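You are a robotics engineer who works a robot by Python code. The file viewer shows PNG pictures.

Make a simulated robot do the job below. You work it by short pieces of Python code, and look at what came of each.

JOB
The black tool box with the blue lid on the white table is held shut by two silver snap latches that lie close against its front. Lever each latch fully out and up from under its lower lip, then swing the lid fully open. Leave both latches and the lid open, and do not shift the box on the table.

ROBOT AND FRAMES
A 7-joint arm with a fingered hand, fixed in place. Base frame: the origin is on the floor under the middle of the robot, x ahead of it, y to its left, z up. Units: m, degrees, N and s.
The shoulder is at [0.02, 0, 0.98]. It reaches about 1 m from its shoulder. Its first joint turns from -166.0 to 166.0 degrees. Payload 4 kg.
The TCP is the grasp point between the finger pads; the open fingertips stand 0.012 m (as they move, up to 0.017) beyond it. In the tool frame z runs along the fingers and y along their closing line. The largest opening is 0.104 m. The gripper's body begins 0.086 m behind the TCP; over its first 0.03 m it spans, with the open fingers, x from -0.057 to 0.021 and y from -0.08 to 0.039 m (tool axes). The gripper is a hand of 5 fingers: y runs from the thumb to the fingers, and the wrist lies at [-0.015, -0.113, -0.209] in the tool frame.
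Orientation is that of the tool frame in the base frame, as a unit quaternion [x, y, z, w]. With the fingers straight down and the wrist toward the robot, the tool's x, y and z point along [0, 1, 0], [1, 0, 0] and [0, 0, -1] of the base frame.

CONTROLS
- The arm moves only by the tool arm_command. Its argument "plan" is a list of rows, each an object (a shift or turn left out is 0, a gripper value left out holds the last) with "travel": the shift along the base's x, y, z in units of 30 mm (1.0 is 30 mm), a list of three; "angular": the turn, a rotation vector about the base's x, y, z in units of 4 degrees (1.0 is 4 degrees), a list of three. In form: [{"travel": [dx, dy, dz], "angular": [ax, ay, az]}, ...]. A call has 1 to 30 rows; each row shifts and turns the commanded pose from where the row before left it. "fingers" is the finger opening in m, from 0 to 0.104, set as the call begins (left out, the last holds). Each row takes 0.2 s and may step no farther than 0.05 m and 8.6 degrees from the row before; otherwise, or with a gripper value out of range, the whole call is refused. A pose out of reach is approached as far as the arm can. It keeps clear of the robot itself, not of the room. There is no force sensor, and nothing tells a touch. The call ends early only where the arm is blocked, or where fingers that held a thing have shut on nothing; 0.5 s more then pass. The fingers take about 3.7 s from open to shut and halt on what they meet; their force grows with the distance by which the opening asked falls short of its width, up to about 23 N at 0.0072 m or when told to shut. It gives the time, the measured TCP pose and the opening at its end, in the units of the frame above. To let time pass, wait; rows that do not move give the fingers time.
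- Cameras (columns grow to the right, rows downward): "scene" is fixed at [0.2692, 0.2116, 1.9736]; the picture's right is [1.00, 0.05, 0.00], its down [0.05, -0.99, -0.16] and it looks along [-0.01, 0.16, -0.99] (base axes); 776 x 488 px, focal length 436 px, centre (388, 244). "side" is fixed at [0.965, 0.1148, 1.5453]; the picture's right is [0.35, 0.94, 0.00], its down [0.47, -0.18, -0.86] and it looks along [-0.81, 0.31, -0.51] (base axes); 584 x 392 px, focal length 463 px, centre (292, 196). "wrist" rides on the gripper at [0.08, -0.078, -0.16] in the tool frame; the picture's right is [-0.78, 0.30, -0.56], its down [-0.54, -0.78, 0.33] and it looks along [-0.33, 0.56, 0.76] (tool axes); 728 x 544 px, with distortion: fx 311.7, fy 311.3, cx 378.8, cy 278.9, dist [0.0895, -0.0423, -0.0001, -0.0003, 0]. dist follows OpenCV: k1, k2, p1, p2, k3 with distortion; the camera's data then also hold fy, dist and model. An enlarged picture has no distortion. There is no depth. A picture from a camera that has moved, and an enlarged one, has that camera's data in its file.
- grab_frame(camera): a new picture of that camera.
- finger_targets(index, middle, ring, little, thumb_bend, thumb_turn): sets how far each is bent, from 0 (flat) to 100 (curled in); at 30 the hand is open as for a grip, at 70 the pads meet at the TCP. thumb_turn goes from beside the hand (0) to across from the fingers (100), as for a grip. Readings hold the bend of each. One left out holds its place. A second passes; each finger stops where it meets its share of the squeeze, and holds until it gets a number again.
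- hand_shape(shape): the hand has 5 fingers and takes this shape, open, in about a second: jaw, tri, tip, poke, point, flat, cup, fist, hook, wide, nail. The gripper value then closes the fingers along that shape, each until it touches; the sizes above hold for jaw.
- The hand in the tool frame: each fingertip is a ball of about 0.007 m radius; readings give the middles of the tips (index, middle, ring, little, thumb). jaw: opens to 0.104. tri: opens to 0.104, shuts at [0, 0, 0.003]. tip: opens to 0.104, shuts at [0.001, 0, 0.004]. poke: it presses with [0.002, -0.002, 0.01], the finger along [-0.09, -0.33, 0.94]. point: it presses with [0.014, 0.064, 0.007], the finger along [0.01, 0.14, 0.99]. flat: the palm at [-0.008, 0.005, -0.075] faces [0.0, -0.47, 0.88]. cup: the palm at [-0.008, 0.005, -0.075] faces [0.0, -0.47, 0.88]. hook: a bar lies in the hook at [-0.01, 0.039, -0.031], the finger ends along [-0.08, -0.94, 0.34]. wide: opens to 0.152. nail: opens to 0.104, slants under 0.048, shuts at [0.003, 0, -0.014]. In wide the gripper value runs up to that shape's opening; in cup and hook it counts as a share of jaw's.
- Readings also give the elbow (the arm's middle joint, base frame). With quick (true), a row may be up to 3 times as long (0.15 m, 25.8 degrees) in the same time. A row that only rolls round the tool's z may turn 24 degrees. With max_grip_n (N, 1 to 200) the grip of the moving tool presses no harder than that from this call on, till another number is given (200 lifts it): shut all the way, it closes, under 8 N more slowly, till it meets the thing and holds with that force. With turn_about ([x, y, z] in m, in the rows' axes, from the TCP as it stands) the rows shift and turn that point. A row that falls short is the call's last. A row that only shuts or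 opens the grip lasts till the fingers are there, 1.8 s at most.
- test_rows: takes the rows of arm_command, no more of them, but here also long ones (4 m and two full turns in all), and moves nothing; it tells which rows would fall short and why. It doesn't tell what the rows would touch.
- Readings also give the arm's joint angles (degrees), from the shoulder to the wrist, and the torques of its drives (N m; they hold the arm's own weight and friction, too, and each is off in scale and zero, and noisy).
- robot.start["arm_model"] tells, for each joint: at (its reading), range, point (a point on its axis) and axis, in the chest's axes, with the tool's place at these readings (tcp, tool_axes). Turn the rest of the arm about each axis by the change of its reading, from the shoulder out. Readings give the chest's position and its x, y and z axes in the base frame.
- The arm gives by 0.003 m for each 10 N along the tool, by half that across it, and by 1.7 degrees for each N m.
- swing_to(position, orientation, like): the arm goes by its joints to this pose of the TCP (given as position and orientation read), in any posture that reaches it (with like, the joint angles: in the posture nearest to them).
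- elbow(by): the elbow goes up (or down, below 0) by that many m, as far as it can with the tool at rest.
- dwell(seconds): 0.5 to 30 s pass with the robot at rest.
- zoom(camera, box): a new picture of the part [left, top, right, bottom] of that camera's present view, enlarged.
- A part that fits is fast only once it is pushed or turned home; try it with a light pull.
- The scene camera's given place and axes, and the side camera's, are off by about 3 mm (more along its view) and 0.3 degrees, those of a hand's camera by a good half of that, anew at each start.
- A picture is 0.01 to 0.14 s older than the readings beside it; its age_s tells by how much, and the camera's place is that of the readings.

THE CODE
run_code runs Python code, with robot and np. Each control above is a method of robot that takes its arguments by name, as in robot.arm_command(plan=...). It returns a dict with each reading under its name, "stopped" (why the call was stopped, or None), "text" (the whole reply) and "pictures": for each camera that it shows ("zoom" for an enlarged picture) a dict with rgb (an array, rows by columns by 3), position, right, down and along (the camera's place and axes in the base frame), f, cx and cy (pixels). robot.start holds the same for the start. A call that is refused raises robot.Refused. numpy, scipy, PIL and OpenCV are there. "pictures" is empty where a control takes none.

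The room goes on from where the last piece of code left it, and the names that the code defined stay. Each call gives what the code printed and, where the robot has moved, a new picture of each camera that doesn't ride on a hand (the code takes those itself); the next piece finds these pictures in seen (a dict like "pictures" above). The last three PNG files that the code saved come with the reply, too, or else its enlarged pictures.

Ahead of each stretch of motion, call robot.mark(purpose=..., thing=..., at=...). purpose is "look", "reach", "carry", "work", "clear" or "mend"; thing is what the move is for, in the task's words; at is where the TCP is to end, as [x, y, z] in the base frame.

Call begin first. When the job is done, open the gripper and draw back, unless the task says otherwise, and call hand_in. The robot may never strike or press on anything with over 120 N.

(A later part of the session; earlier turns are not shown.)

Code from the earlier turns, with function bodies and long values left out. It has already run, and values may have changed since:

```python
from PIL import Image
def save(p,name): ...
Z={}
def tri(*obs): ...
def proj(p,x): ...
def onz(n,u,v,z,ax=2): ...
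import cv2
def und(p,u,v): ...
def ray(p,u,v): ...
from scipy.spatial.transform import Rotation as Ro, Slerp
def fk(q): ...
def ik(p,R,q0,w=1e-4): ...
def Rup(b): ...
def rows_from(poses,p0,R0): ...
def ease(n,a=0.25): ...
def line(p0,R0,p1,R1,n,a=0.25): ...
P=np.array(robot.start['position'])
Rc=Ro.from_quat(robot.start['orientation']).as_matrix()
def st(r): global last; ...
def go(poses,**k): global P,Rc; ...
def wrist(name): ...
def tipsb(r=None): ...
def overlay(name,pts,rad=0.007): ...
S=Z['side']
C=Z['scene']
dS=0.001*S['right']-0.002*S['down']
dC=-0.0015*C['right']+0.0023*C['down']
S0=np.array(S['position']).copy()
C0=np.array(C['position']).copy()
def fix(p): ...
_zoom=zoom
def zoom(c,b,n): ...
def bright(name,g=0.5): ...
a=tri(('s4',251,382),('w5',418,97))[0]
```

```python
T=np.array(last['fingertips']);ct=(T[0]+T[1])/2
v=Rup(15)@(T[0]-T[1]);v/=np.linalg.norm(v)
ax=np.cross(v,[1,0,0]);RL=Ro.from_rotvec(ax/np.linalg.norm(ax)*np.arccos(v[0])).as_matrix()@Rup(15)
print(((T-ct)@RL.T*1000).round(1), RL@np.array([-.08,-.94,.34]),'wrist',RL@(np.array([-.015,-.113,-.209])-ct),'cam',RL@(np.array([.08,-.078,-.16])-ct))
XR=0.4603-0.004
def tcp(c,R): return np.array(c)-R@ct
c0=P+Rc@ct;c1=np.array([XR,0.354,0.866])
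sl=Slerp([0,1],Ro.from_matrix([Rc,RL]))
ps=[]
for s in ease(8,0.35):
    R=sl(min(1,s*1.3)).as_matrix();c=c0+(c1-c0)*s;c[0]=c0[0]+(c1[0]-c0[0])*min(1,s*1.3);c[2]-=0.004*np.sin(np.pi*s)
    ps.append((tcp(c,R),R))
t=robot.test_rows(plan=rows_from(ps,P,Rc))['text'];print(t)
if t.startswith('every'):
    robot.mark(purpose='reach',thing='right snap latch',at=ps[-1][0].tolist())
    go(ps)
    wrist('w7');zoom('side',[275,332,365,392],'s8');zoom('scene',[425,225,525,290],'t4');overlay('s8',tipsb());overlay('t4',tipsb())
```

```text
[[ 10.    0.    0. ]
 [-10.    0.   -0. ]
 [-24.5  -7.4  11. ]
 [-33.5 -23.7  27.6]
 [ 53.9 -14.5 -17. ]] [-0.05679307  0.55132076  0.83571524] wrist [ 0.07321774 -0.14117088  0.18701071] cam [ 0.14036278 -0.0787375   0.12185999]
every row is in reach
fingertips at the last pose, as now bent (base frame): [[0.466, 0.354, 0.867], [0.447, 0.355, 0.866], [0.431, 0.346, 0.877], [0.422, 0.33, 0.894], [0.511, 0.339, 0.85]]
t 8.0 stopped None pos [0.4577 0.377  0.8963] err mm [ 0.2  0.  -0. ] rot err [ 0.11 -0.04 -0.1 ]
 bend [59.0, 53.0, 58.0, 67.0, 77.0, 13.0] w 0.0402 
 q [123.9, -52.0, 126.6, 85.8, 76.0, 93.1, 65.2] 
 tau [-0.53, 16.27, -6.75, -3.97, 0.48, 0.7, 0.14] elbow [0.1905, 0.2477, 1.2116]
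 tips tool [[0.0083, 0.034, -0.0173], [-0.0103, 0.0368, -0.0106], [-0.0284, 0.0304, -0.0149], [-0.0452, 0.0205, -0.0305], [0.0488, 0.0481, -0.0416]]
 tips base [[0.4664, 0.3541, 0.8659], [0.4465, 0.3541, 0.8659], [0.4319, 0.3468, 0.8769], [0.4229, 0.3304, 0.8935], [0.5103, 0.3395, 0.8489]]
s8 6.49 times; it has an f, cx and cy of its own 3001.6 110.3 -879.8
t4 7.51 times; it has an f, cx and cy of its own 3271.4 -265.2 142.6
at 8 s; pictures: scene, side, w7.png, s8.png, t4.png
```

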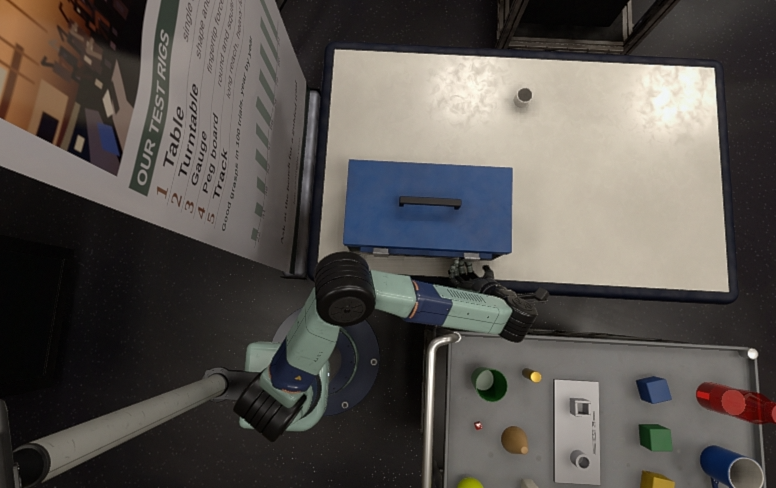

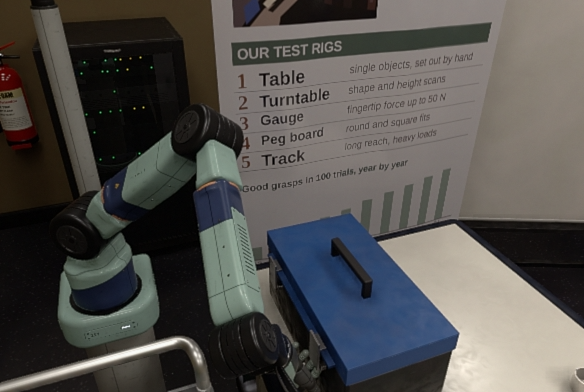

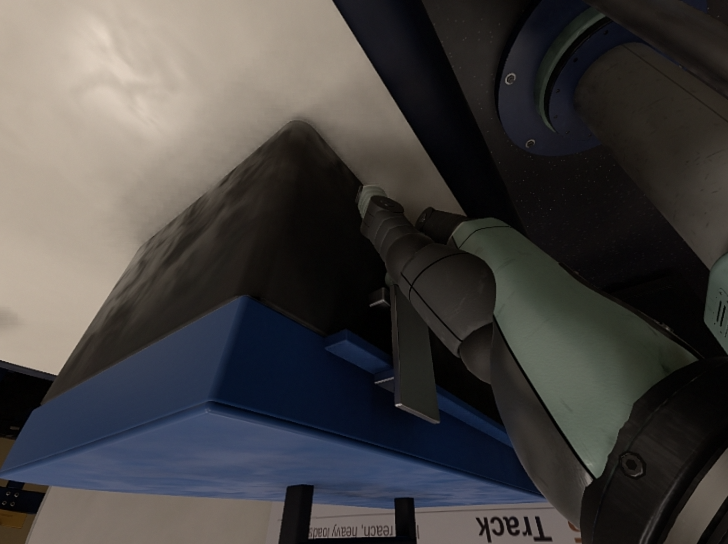

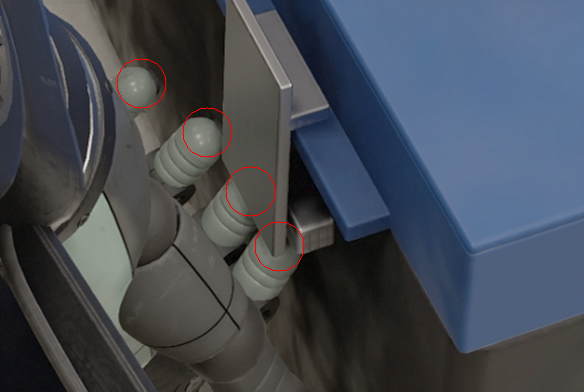

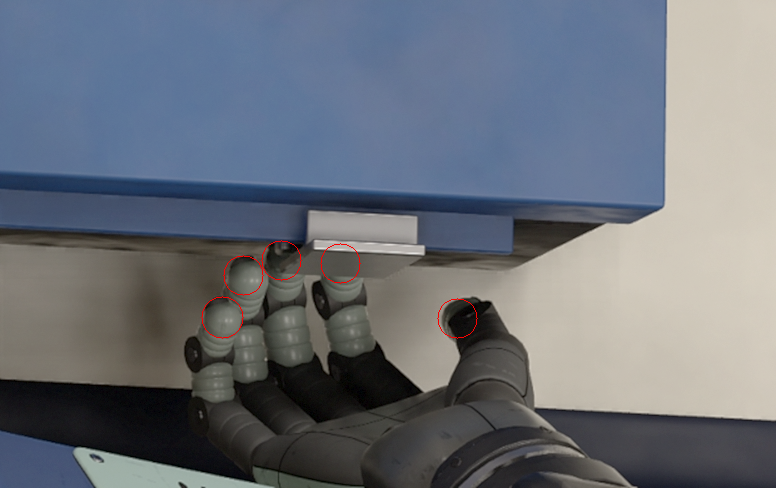

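```python
zoom('wrist',[345,255,445,330],'w8');overlay('w8',tipsb()[:3])
for x in [(0.4778,0.3465,0.880),(0.4778,0.350,0.880),(0.4798,0.3635,0.880),(0.4798,0.353,0.880),(0.4798,0.3635,0.889)]: print(proj(Z['w8'],x))
```

```text
w8 7.25 times; it has an f, cx and cy of its own 2259.0 247.2 173.1
[370.35008144 192.50995362]
[332.91690434 208.77150082]
[179.76122559 257.13822864]
[286.96188273 210.08619746]
[179.05288639 350.12956736]
at 8 s; pictures: w8.png
```

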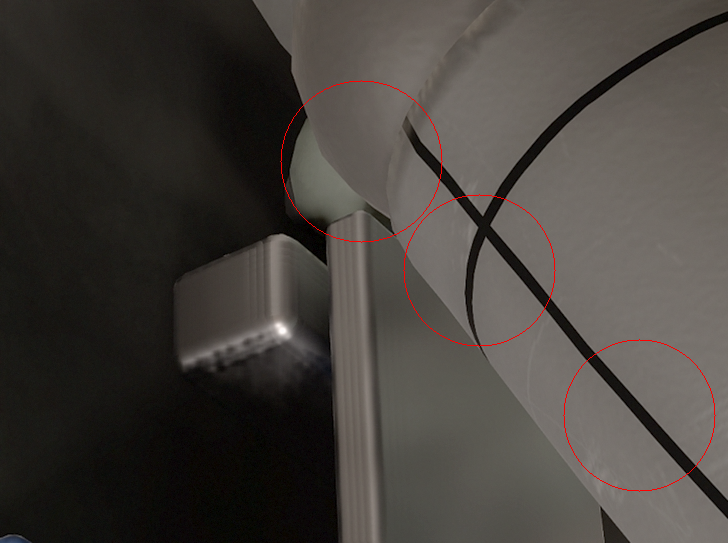

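```python
XR=0.458
def cpath(cs,R=None):
    R=Rc if R is None else R
    return [(tcp(c,R),R) for c in cs]
def seg(c1,n,a=0.3):
    c0=P+Rc@ct
    return [c0+(np.array(c1)-c0)*s for s in ease(n,a)]
ps=cpath(seg([XR,0.355,0.8775],4))
robot.mark(purpose='work',thing='right snap latch',at=ps[-1][0].tolist())
go(ps)
zoom('wrist',[345,255,445,330],'w8');overlay('w8',tipsb()[:3]);zoom('side',[275,325,365,385],'s8')
```

```text
t 9.4 stopped None pos [0.4572 0.3777 0.9072] err mm [-2.  -0.3 -0.6] rot err [ 0.2  -0.03 -0.12]
 bend [57.0, 51.0, 58.0, 67.0, 77.0, 13.0] w 0.0402 
 q [123.8, -51.2, 126.1, 85.3, 75.7, 93.7, 66.1] 
 tau [-0.09, 18.55, -7.13, -5.18, 1.25, 1.55, -0.08] elbow [0.186, 0.2457, 1.2192]
 tips tool [[0.0077, 0.0348, -0.0161], [-0.0102, 0.0395, -0.0105], [-0.0284, 0.0304, -0.0149], [-0.0452, 0.0205, -0.0305], [0.0488, 0.0481, -0.0416]]
 tips base [[0.4649, 0.3555, 0.8759], [0.4457, 0.3542, 0.8742], [0.4314, 0.3475, 0.8878], [0.4224, 0.3311, 0.9043], [0.5098, 0.3402, 0.8597]]
w8 7.25 times; it has an f, cx and cy of its own 2259.0 247.2 173.1
s8 6.49 times; it has an f, cx and cy of its own 3001.6 110.3 -835.7
at 9 s; pictures: scene, side, w8.png, s8.png
```

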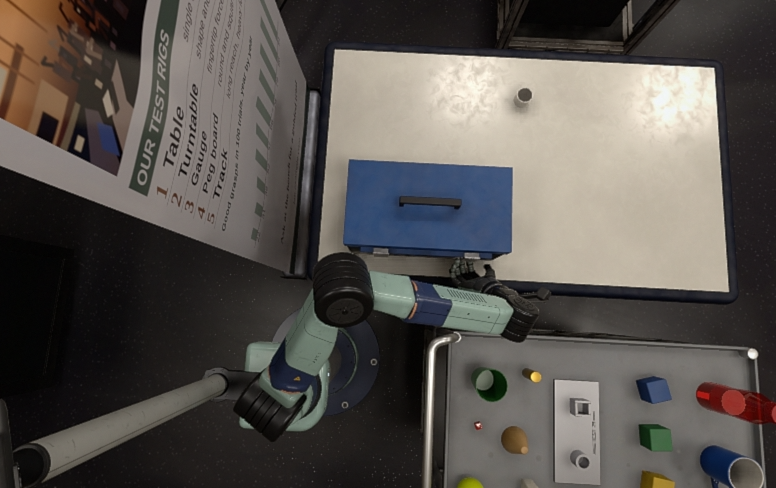

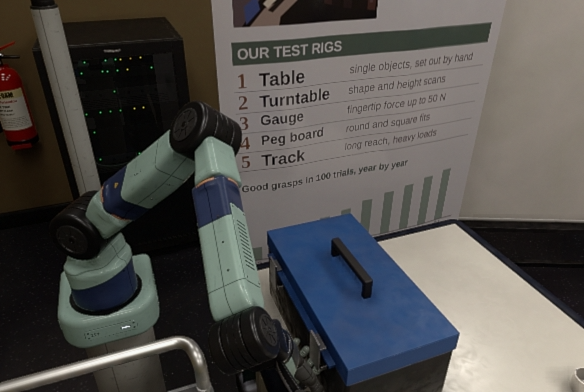

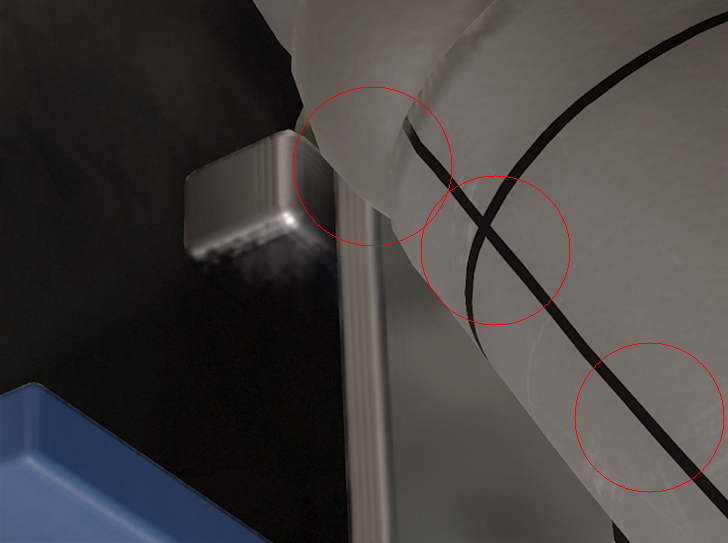

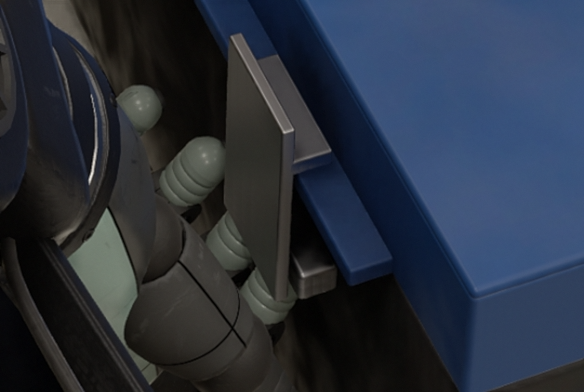

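```python
def zq(cam,box):
    p=robot.zoom(camera=cam,box=box)['pictures']['zoom'];fix(p);return p
def match(a,b,u,v,h=22,s=25):
    A=cv2.GaussianBlur(a.astype(np.float32),(0,0),1);B=cv2.GaussianBlur(b.astype(np.float32),(0,0),1)
    A=np.pad(A,((60,60),(60,60),(0,0)),'edge');B=np.pad(B,((60,60),(60,60),(0,0)),'edge');u+=60;v+=60
    m=cv2.matchTemplate(B[v-h-s:v+h+s,u-h-s:u+h+s],A[v-h:v+h,u-h:u+h],cv2.TM_CCOEFF_NORMED)
    _,mx,_,l=cv2.minMaxLoc(m);return (l[0]-s,l[1]-s,round(mx,2))
def boxchk():
    p=zq('scene',[440,228,520,278]);print('scene FR (0.24mm/px)',match(Z['t1']['rgb'],p['rgb'],696,239))
    p=zq('scene',[330,140,530,290]);print('scene (0.73mm/px) BL,BR,table',[match(Z['a']['rgb'],p['rgb'],*uv) for uv in [(124,63),(657,90),(22,422)]])
    p=zq('side',[280,320,370,380]);print('side (0.25mm/px) lid,ledge,plate,keeper',[match(Z['s1']['rgb'],p['rgb'],*uv) for uv in [(440,328),(314,305),(247,165),(268,310)]])
boxchk()
```

```text
scene FR (0.24mm/px) (1, -2, 1.0)
scene (0.73mm/px) BL,BR,table [(0, 0, 1.0), (0, -1, 1.0), (0, -25, 0.69)]
side (0.25mm/px) lid,ledge,plate,keeper [(3, 0, 1.0), (3, 0, 0.99), (2, 0, 0.96), (2, 1, 0.77)]
at 9 s; pictures: 041_zoom.png, 042_zoom.png, 043_zoom.png
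```

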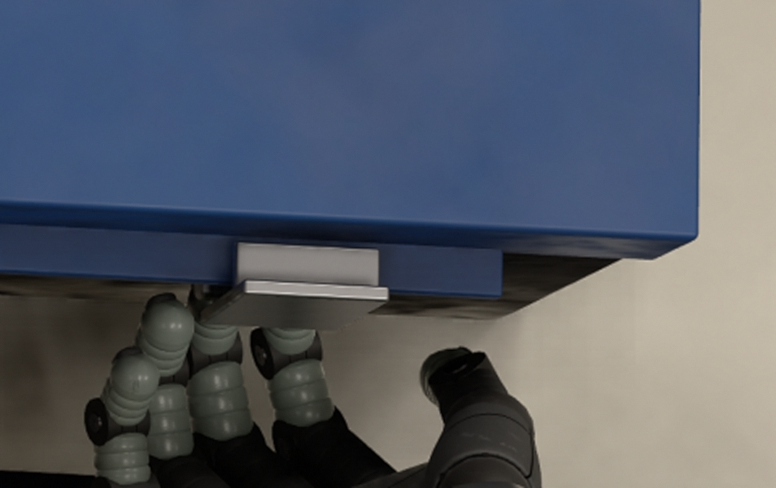

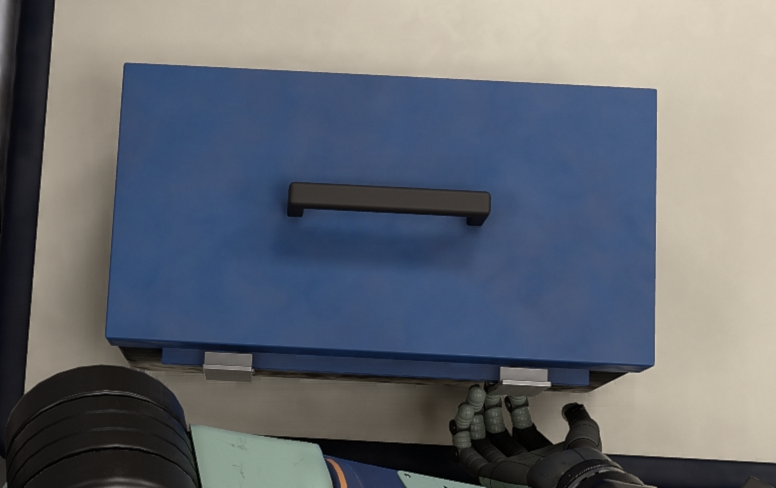

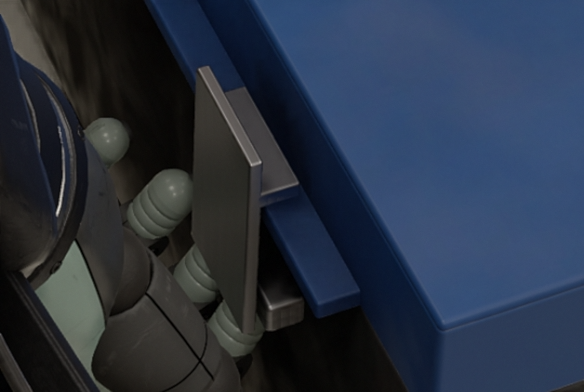

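```python
ps=cpath(seg([XR,0.348,0.8775],4))
robot.mark(purpose='work',thing='right snap latch',at=ps[-1][0].tolist())
go(ps);boxchk()
zoom('wrist',[310,270,510,430],'w8');overlay('w8',tipsb()[:3]);zoom('side',[280,320,370,380],'s8');zoom('scene',[440,228,520,278],'t4');
```

```text
t 10.6 stopped None pos [0.4591 0.3716 0.9062] err mm [-0.1  0.6 -1.6] rot err [ 0.52 -0.07 -0.22]
 bend [59.0, 53.0, 58.0, 67.0, 77.0, 13.0] w 0.0402 
 q [124.2, -51.1, 126.0, 85.8, 75.6, 94.0, 65.3] 
 tau [0.99, 19.35, -9.37, -5.11, 1.09, 1.75, -0.06] elbow [0.1841, 0.2449, 1.2166]
 tips tool [[0.0078, 0.0328, -0.0161], [-0.0098, 0.0371, -0.0092], [-0.0284, 0.0304, -0.0149], [-0.0452, 0.0205, -0.0305], [0.0488, 0.0481, -0.0416]]
 tips base [[0.4671, 0.3502, 0.8767], [0.4478, 0.3503, 0.875], [0.4333, 0.3416, 0.8866], [0.4242, 0.3251, 0.903], [0.5117, 0.3343, 0.8586]]
scene FR (0.24mm/px) (7, 20, 1.0)
scene (0.73mm/px) BL,BR,table [(3, 3, 1.0), (4, 6, 1.0), (1, -25, 0.83)]
side (0.25mm/px) lid,ledge,plate,keeper [(-16, 8, 1.0), (-14, 7, 0.99), (-14, 6, 0.97), (-14, 7, 0.76)]
w8 3.45 times; it has an f, cx and cy of its own 1074.8 258.8 30.6
s8 6.49 times; it has an f, cx and cy of its own 3001.6 77.9 -803.3
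t4 9.70 times; it has an f, cx and cy of its own 4226.7 -504.4 156.7
at 11 s; pictures: scene, side, w8.png, s8.png, t4.png
```

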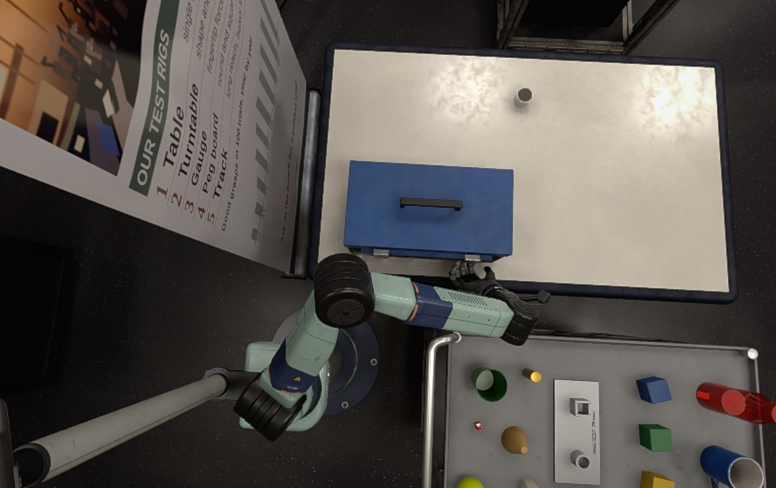

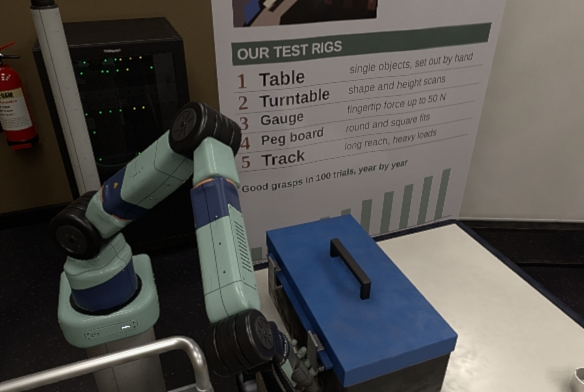

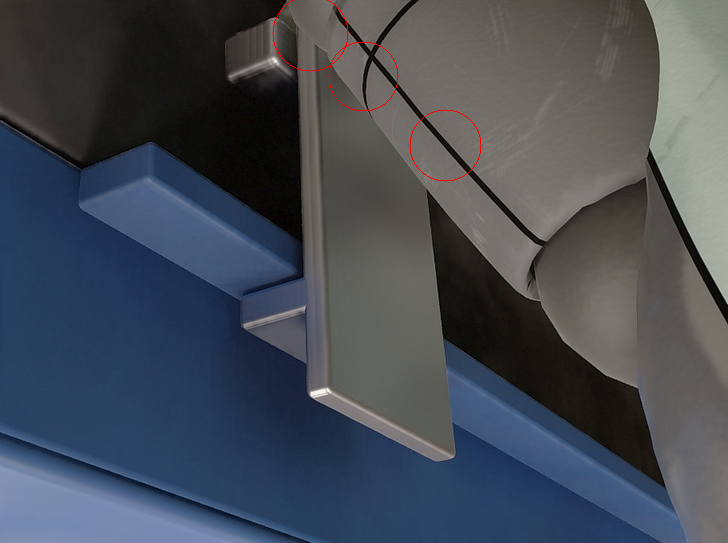

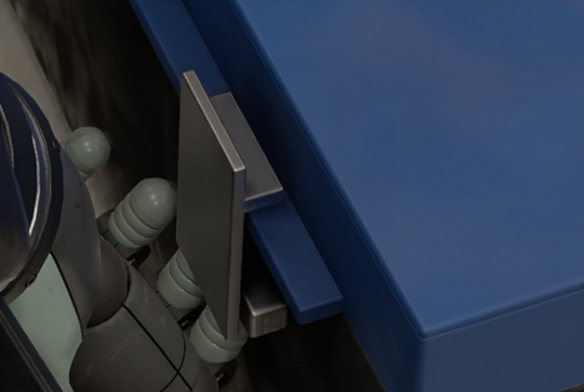

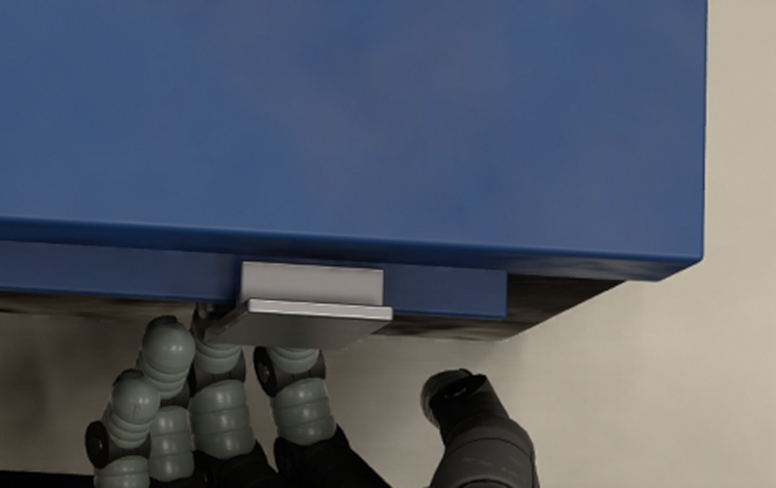

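```python
def jac(q,pt_tool):
    J=np.zeros((3,7));p0,R0,_=fk(q);x0=p0+R0@pt_tool
    for i in range(7):
        qq=np.array(q,float);qq[i]+=0.01;p,R,_=fk(qq);J[:,i]=(p+R@pt_tool-x0)/np.radians(0.01)
    return J
J=jac(last['joint angles'],ct);print(J.round(3))
t0=np.array([-0.53, 16.27, -6.75, -3.97, 0.48, 0.7, 0.14]);t1=np.array([-0.09, 18.55, -7.13, -5.18, 1.25, 1.55, -0.08]);t2=np.array(last['joint torques'])
W=np.array([1,1,1,1.5,4,4,4])
for t in (t1,t2):
    F=np.linalg.lstsq(J.T*W[:,None],(t-t0)*W,rcond=None)[0];print('force by hand',F.round(1),(t-t0-J.T@F).round(2))
zoom('wrist',[345,255,445,330],'w8');bright('w8',0.6);zoom('side',[298,356,338,383],'s8');bright('s8',0.6);zoom('scene',[452,246,488,270],'t4');bright('t4',0.6)
```

```text
[[ 0.349  0.058 -0.286 -0.191  0.078 -0.222 -0.   ]
 [-0.438  0.086  0.32  -0.24   0.199  0.023 -0.011]
 [ 0.     0.535 -0.129 -0.225  0.122  0.104 -0.009]]
force by hand [-0.7  0.2  5.6] [ 0.79 -0.71  0.07 -0.03  0.1   0.1  -0.17]
force by hand [-0.4 -2.7  8.5] [ 0.47 -1.19 -0.77  0.03  0.15  0.14 -0.16]
w8 7.25 times; it has an f, cx and cy of its own 2259.0 247.2 173.1
s8 14.52 times; it has an f, cx and cy of its own 6715.9 -85.5 -2323.0
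t4 16.00 times; it has an f, cx and cy of its own 6971.8 -924.0 20.0
at 11 s; pictures: w8.png, s8.png, t4.png
```

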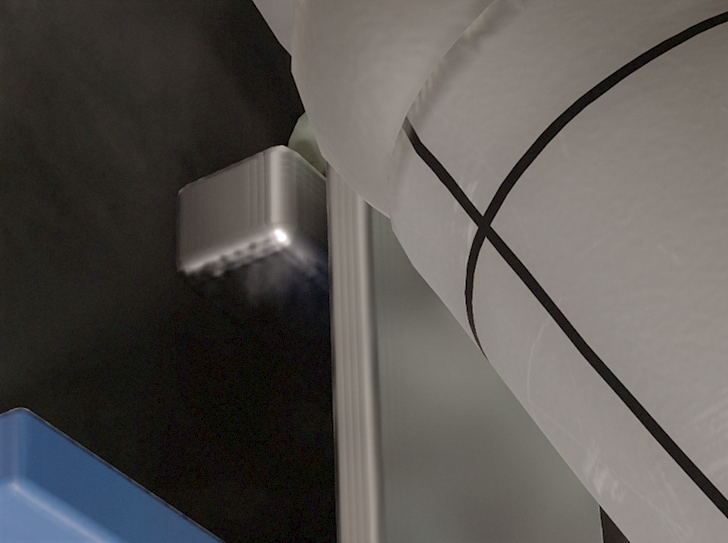

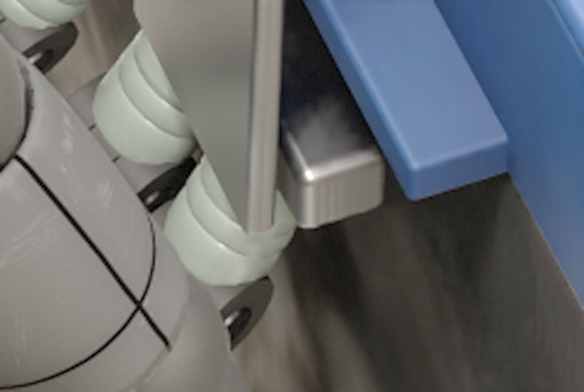

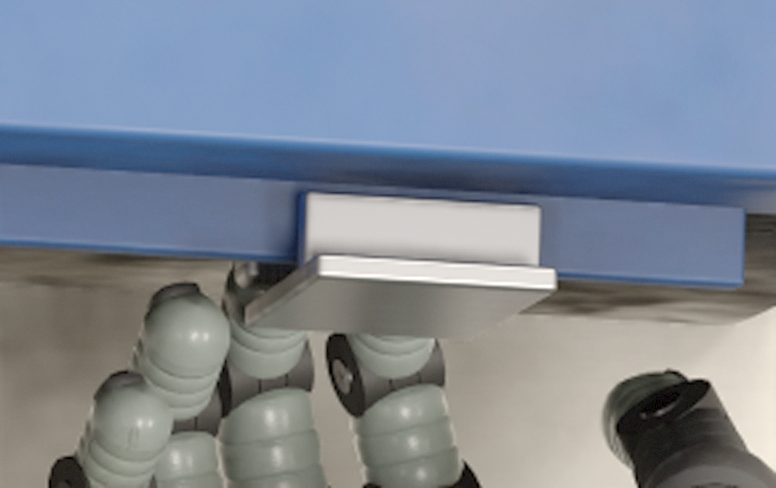

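```python
from scipy.interpolate import PchipInterpolator
def smooth(pts,n,a=0.25):
    pts=np.array(pts,float);d=np.r_[0,np.cumsum(np.linalg.norm(np.diff(pts,axis=0),axis=1)**0.5)];d/=d[-1]
    f=PchipInterpolator(d,pts);return [f(min(s,1)) for s in ease(n,a)]
cb=[XR-0.002,0.356,0.8775]
ps=cpath(seg(cb,4)+smooth([cb,[XR-0.002,0.355,0.868],[XR-0.002,0.335,0.867],[XR,0.286,0.886]],8))
robot.mark(purpose='mend',thing='tool box',at=ps[-1][0].tolist())
go(ps,max_grip_n=14)
st(robot.finger_targets(thumb_bend=15,thumb_turn=100))
boxchk()
wrist('w7');zoom('side',[200,272,380,392],'s8');zoom('scene',[425,235,555,320],'t4');overlay('s8',tipsb())
```

```text
t 13.5 stopped None pos [0.46  0.31  0.916] err mm [ 0.8  1.  -0.3] rot err [ 0.11 -0.04 -0.1 ]
 bend [60.0, 53.0, 58.0, 67.0, 77.0, 13.0] w 0.0398 
 q [127.7, -48.9, 123.7, 89.5, 71.6, 97.1, 59.5] 
 tau [0.39, 14.8, -7.22, -3.6, 0.26, 0.92, 0.03] elbow [0.1962, 0.2263, 1.2277]
 tips tool [[0.0082, 0.0319, -0.0164], [-0.0091, 0.0356, -0.0107], [-0.0284, 0.0304, -0.0149], [-0.0452, 0.0205, -0.0305], [0.0488, 0.0481, -0.0416]]
 tips base [[0.4686, 0.2885, 0.8875], [0.4501, 0.2877, 0.8865], [0.4342, 0.2798, 0.8966], [0.4252, 0.2634, 0.9132], [0.5126, 0.2725, 0.8686]]
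t 14.8 stopped None pos [0.46   0.3099 0.9159] err mm [ 0.8  0.9 -0.4] rot err [ 0.04 -0.06 -0.11]
 bend [60.0, 53.0, 58.0, 67.0, 34.0, 21.0] w 0.0731 
 q [127.7, -48.9, 123.7, 89.5, 71.5, 97.1, 59.5] 
 tau [-0.21, 14.83, -6.67, -3.92, 0.33, 0.83, 0.05] elbow [0.1962, 0.2263, 1.2277]
 tips tool [[0.0082, 0.0319, -0.0164], [-0.0091, 0.0356, -0.0107], [-0.0284, 0.0304, -0.0149], [-0.0452, 0.0205, -0.0305], [0.0856, -0.0055, -0.0345]]
 tips base [[0.4687, 0.2883, 0.8874], [0.4501, 0.2876, 0.8864], [0.4342, 0.2796, 0.8966], [0.4252, 0.2633, 0.9131], [0.5521, 0.3043, 0.9098]]
scene FR (0.24mm/px) (1, -7, 1.0)
scene (0.73mm/px) BL,BR,table [(-1, 0, 1.0), (-1, -2, 1.0), (0, 0, 1.0)]
side (0.25mm/px) lid,ledge,plate,keeper [(7, -2, 1.0), (6, -1, 0.99), (6, -1, 0.98), (5, -1, 0.98)]
s8 3.24 times; it has an f, cx and cy of its own 1500.8 298.5 -243.9
t4 5.74 times; it has an f, cx and cy of its own 2501.7 -197.6 51.7
at 15 s; pictures: scene, side, w7.png, t4.png, s8.png
```

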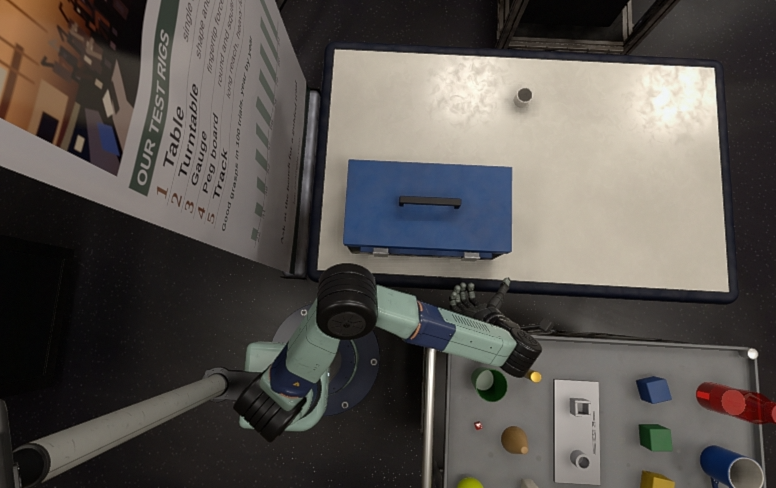

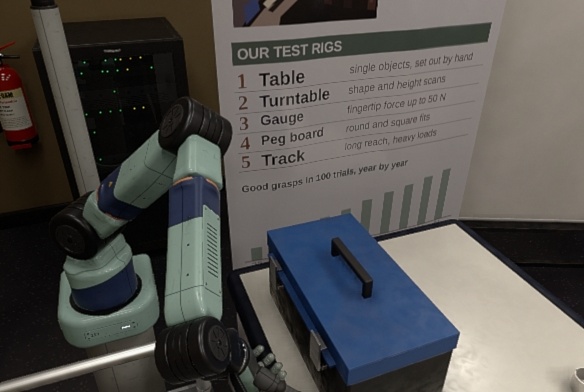

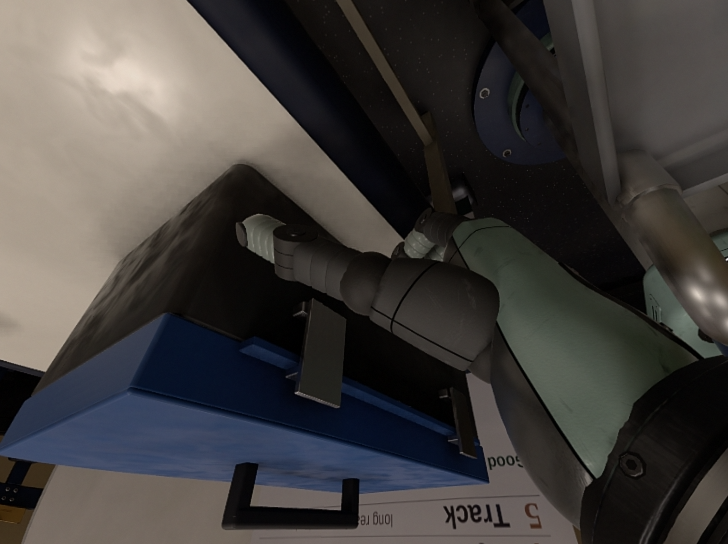

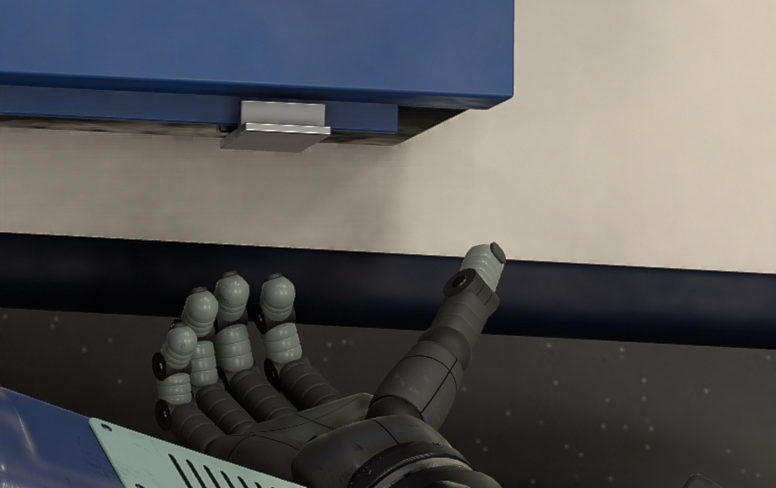

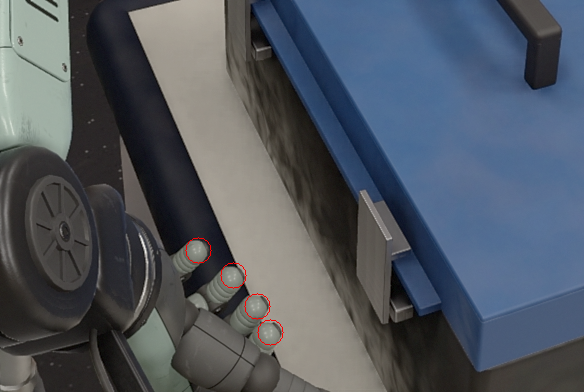

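```python
r=robot.grab_frame(camera='wrist');print(r.keys(),r['text']);Z['w7']=r['pictures']['wrist'];save(Z['w7'],'w7.png')
print(robot.test_rows(plan=[{'travel':[0,0,0]}])['text'])
zoom('wrist',[250,285,400,420],'w9');bright('w9',0.6)
```

```text
dict_keys(['stopped', 'text', 'taken', 'pictures']) taken
every row is in reach
fingertips at the last pose, as now bent (base frame): [[0.468, 0.287, 0.889], [0.449, 0.286, 0.888], [0.433, 0.278, 0.897], [0.424, 0.262, 0.914], [0.552, 0.303, 0.91]]
w9 4.08 times; it has an f, cx and cy of its own 1272.2 579.8 -24.8
at 15 s; pictures: scene, side, w7.png, w9.png
```

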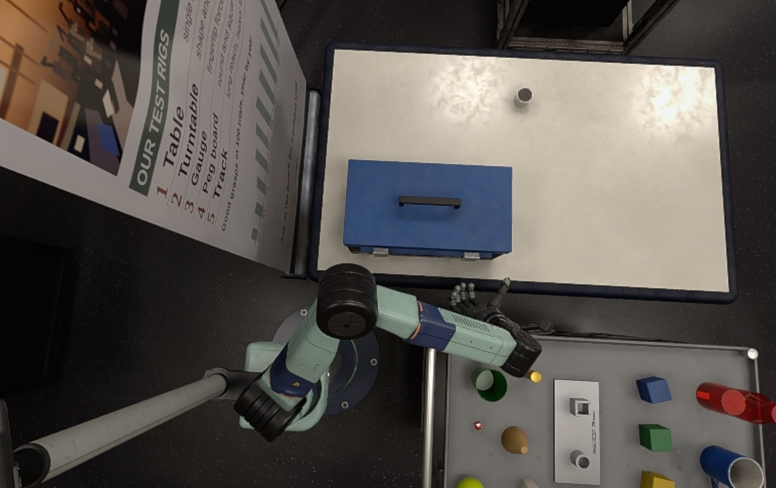

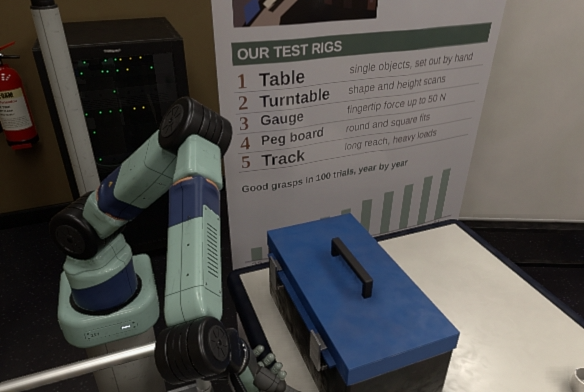

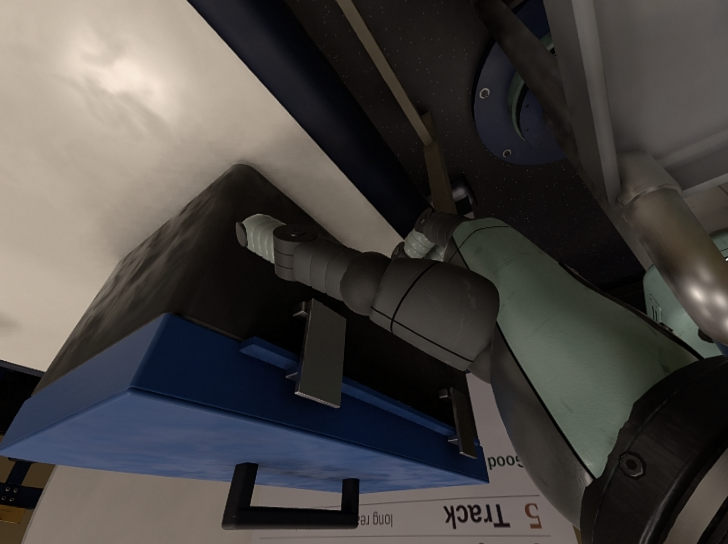

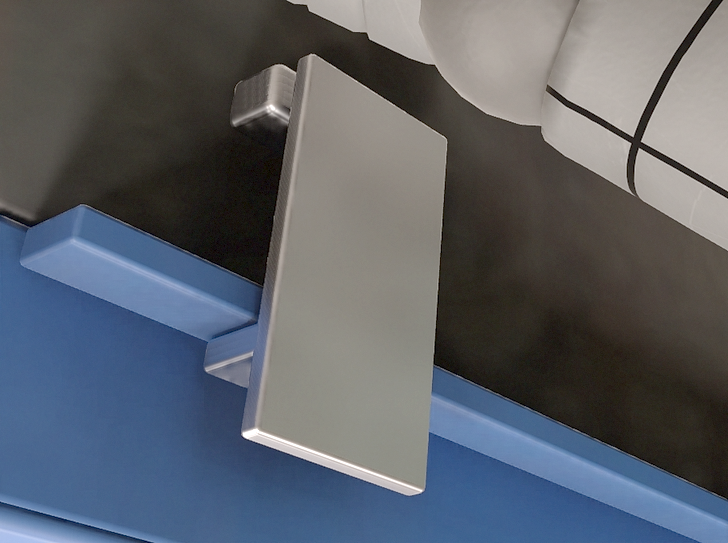

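```python
robot.mark(purpose='mend',thing='right snap latch',at=P.tolist())
r=robot.finger_targets(thumb_bend=20,thumb_turn=97);st(r);print(r['text'])
wrist('w7');zoom('side',[200,272,380,392],'s8');zoom('scene',[425,235,555,320],'t4');overlay('s8',tipsb())
```

```text
t 16.3 stopped None pos [0.46   0.3099 0.916 ] err mm [ 0.8  0.9 -0.3] rot err [ 0.23 -0.19 -0.1 ]
 bend [60.0, 53.0, 58.0, 67.0, 27.0, 41.0] w 0.1029 
 q [127.7, -48.9, 123.7, 89.5, 71.5, 97.1, 59.5] 
 tau [-0.05, 14.36, -6.73, -3.88, 0.37, 0.83, 0.08] elbow [0.1962, 0.2263, 1.2277]
 tips tool [[0.0082, 0.0319, -0.0164], [-0.0091, 0.0356, -0.0107], [-0.0284, 0.0304, -0.0149], [-0.0476, 0.0213, -0.0301], [0.0798, -0.0601, -0.0305]]
 tips base [[0.4687, 0.2884, 0.8874], [0.4502, 0.2877, 0.8864], [0.4343, 0.2797, 0.8965], [0.4227, 0.2628, 0.9127], [0.5529, 0.3214, 0.9624]]
t: 16.3
position: [0.46, 0.3099, 0.916]
orientation: [0.779, 0.048, -0.177, -0.6]
grip_width: 0.1029
shape: fingers
bend: [60.0, 53.0, 58.0, 67.0, 27.0, 41.0]
fingertips: [[0.0082, 0.0319, -0.0164], [-0.0091, 0.0356, -0.0107], [-0.0284, 0.0304, -0.0149], [-0.0476, 0.0213, -0.0301], [0.0798, -0.0601, -0.0305]]
joint angles: [127.7, -48.9, 123.7, 89.5, 71.5, 97.1, 59.5]
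joint torques: [-0.05, 14.36, -6.73, -3.88, 0.37, 0.83, 0.08]
elbow: [0.1962, 0.2263, 1.2277]
chest position: [0.0001, 0.0001, 0.98]
chest axes: [[1.0, 0.0, 0.0], [0.0, 1.0, 0.0], [0.0, 0.0, 1.0]]
s8 3.24 times; it has an f, cx and cy of its own 1500.8 298.5 -243.9
t4 5.74 times; it has an f, cx and cy of its own 2501.7 -197.6 51.7
at 16 s; pictures: scene, side, w7.png, t4.png, s8.png
```

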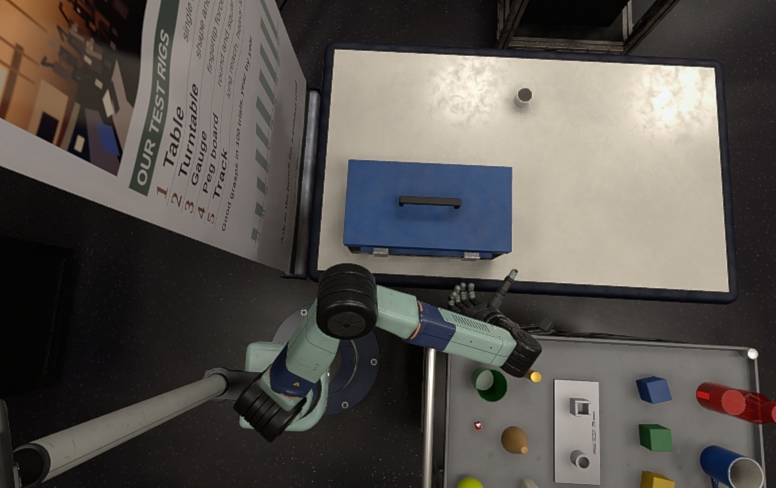

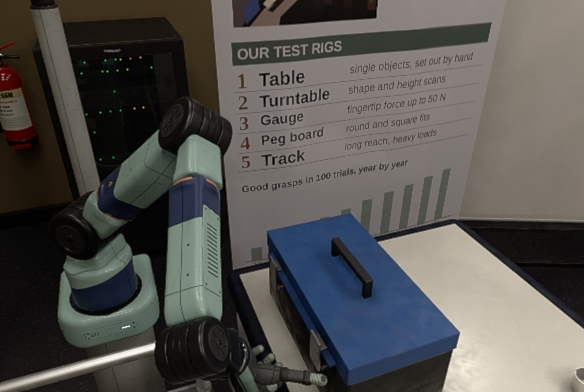

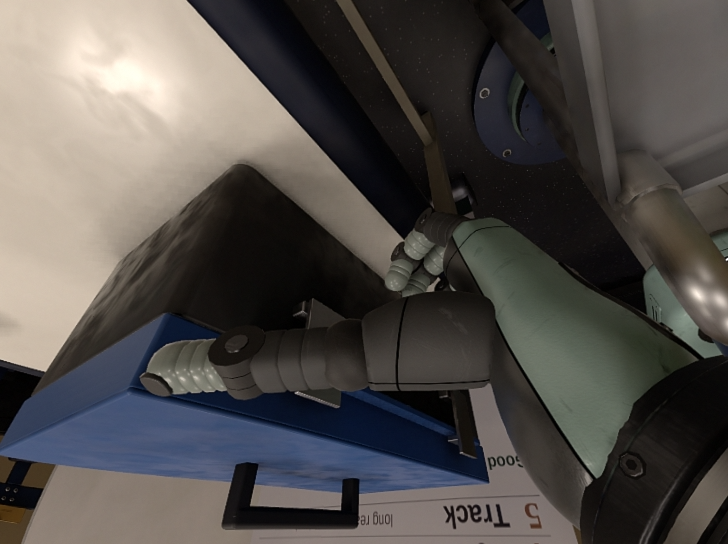

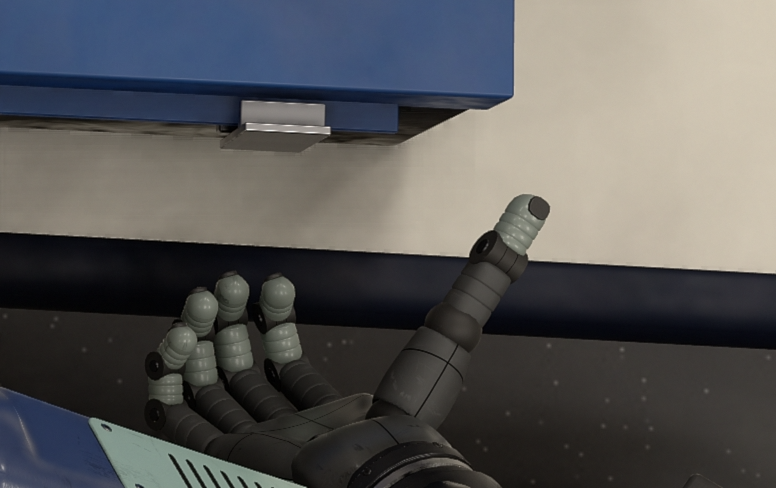

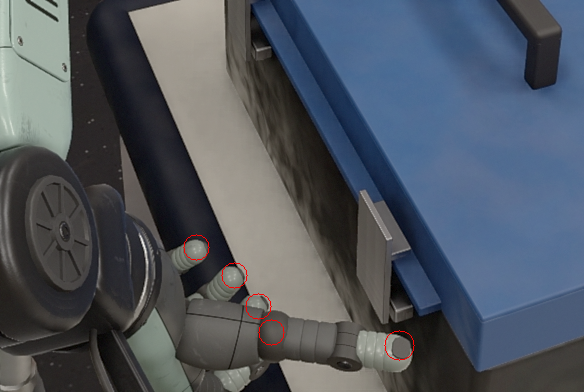

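```python
for i in range(4):
    r=robot.finger_targets(thumb_bend=20,thumb_turn=97);print(r['t'],r['bend'],r['fingertips'][4])
    if r['bend'][5]>=88: break
st(r)
wrist('w7');zoom('side',[200,272,380,392],'s8');zoom('scene',[425,235,555,320],'t4');overlay('s8',tipsb())
```

```text
17.7 [60.0, 53.0, 58.0, 67.0, 26.0, 75.0] [0.034, -0.069, -0.0058]
18.9 [60.0, 53.0, 58.0, 67.0, 18.0, 95.0] [0.0052, -0.0675, -0.0029]
t 18.9 stopped None pos [0.46   0.3099 0.916 ] err mm [ 0.8  0.9 -0.3] rot err [ 0.13 -0.11 -0.01]
 bend [60.0, 53.0, 58.0, 67.0, 18.0, 95.0] w 0.0858 
 q [127.7, -48.9, 123.7, 89.5, 71.5, 97.1, 59.5] 
 tau [0.18, 14.58, -6.9, -3.62, 0.32, 0.89, 0.07] elbow [0.1962, 0.2263, 1.2277]
 tips tool [[0.0082, 0.0319, -0.0164], [-0.0091, 0.0356, -0.0107], [-0.0284, 0.0304, -0.0149], [-0.0476, 0.0213, -0.0301], [0.0052, -0.0675, -0.0029]]
 tips base [[0.4687, 0.2884, 0.8875], [0.4502, 0.2876, 0.8865], [0.4343, 0.2796, 0.8966], [0.4228, 0.2627, 0.9128], [0.4752, 0.3275, 0.9797]]
s8 3.24 times; it has an f, cx and cy of its own 1500.8 298.5 -243.9
t4 5.74 times; it has an f, cx and cy of its own 2501.7 -197.6 51.7
at 19 s; pictures: scene, side, w7.png, t4.png, s8.png
```

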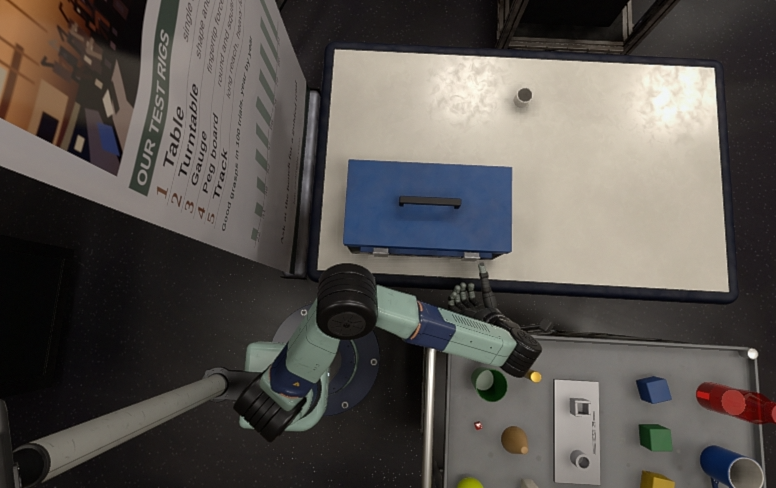

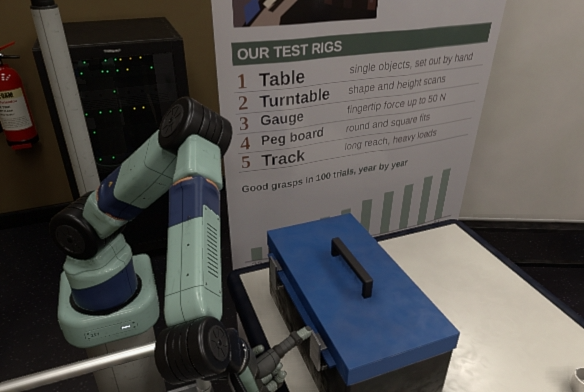

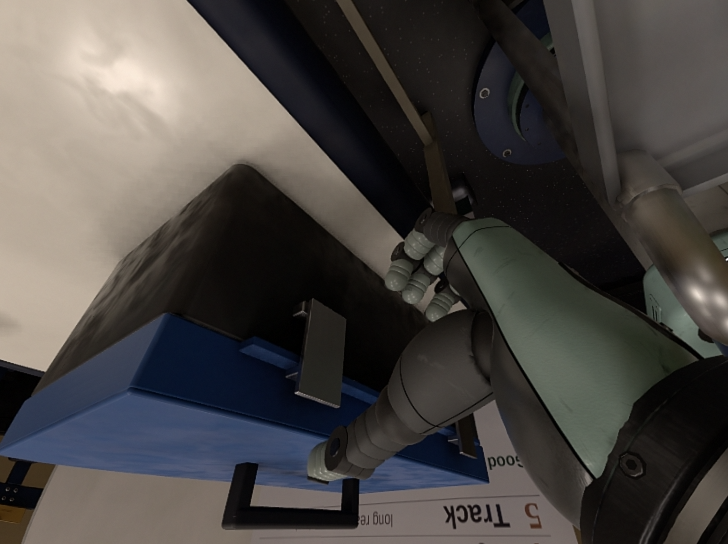

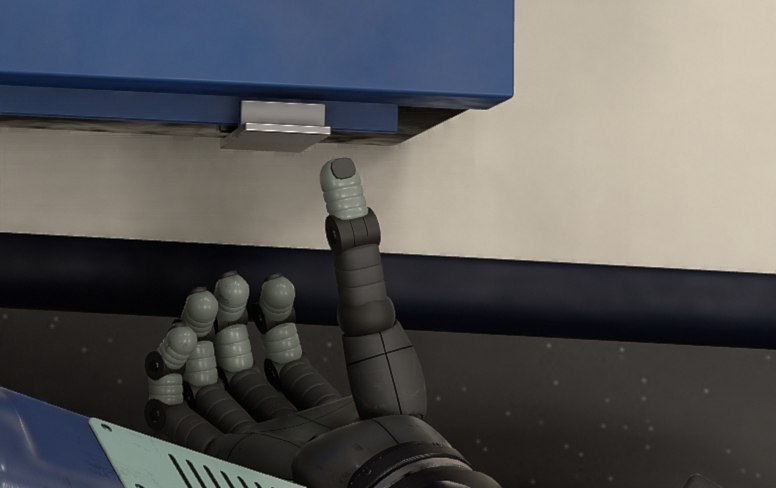

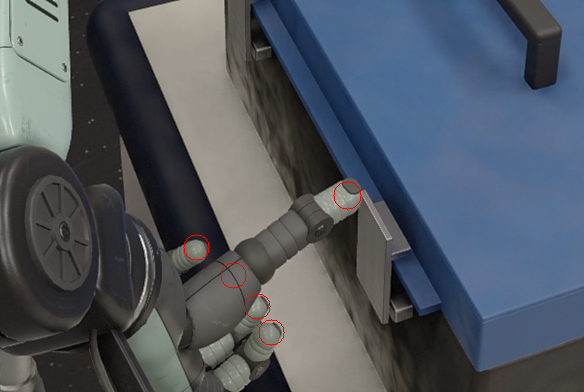

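```python
tb=tipsb();c=(tb[0]+tb[1])/2
for n,o in [('tip',(('s8',346,195),('t4',341,179),('w7',321,463))),('IP',(('s8',313,220),('t4',353,228),('w7',351,449))),('MCP',(('s8',255,260),('t4',366,315))),('base',(('s8',195,303),('t4',388,400)))]:
    x,e=tri(*o);print(n,((x-c)*1000).round(1),e)
for i,o in [(0,(('s8',269,332),('t4',278,291),('w7',396,280))),(1,(('s8',257,306),('t4',232,289),('w7',412,294)))]:
    x,e=tri(*o);print(i,((x-tb[i])*1000).round(1),e)
zoom('wrist',[365,230,485,330],'w8');overlay('w8',tipsb()[:3])
```

```text
tip [17.4 38.5 95.6] [0.0007, 0.0009, 0.001]
IP [22.8 18.4 92.8] [0.0016, 0.0009, 0.0013]
MCP [ 30.2 -14.3  83.5] [0.0, 0.0]
base [ 40.6 -47.6  79. ] [0.0003, 0.0003]
0 [ 0.5 -1.6  1.7] [0.0006, 0.0004, 0.001]
1 [-0.4 -0.8  1.6] [0.0012, 0.0003, 0.0012]
w8 5.44 times; it has an f, cx and cy of its own 1694.8 115.3 265.4
at 19 s; pictures: w8.png
```

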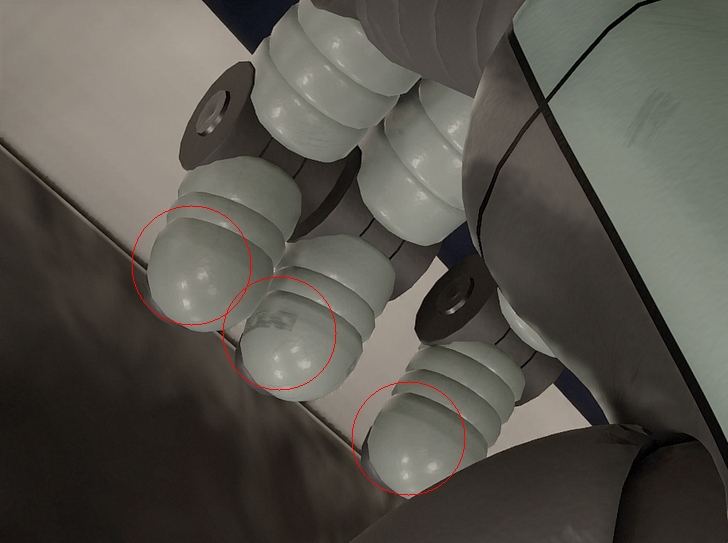

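```python
T=np.array(last['fingertips']);ct=(T[0]+T[1])/2
def Rp(d): return Ro.from_rotvec([np.radians(d),0,0]).as_matrix()@RL
print(((T-ct)@Rp(15).T*1000).round(1),((T-ct)@Rp(-15).T*1000).round(1))
print('wrist',Rp(15)@(np.array([-.015,-.113,-.209])-ct),'cam',Rp(15)@(np.array([.08,-.078,-.16])-ct),'dir',Rp(15)@np.array([-.08,-.94,.34]))
```

```text
[[  9.3   0.3   0.5]
 [ -9.3  -0.3  -0.5]
 [-25.1 -10.6   7.2]
 [-36.6 -31.1  18.5]
 [ 15.9  14.4  99.7]] [[  9.3   0.5   0.3]
 [ -9.3  -0.5  -0.3]
 [-25.1  -5.6  11.5]
 [-36.6 -17.7  31.6]
 [ 15.9  62.3  79.1]]
wrist [ 0.07260824 -0.18536397  0.14253494] cam [ 0.13975328 -0.1081957   0.09576313] dir [-0.05679307  0.31623595  0.94993125]
at 19 s; pictures: none, as the robot has not moved
```

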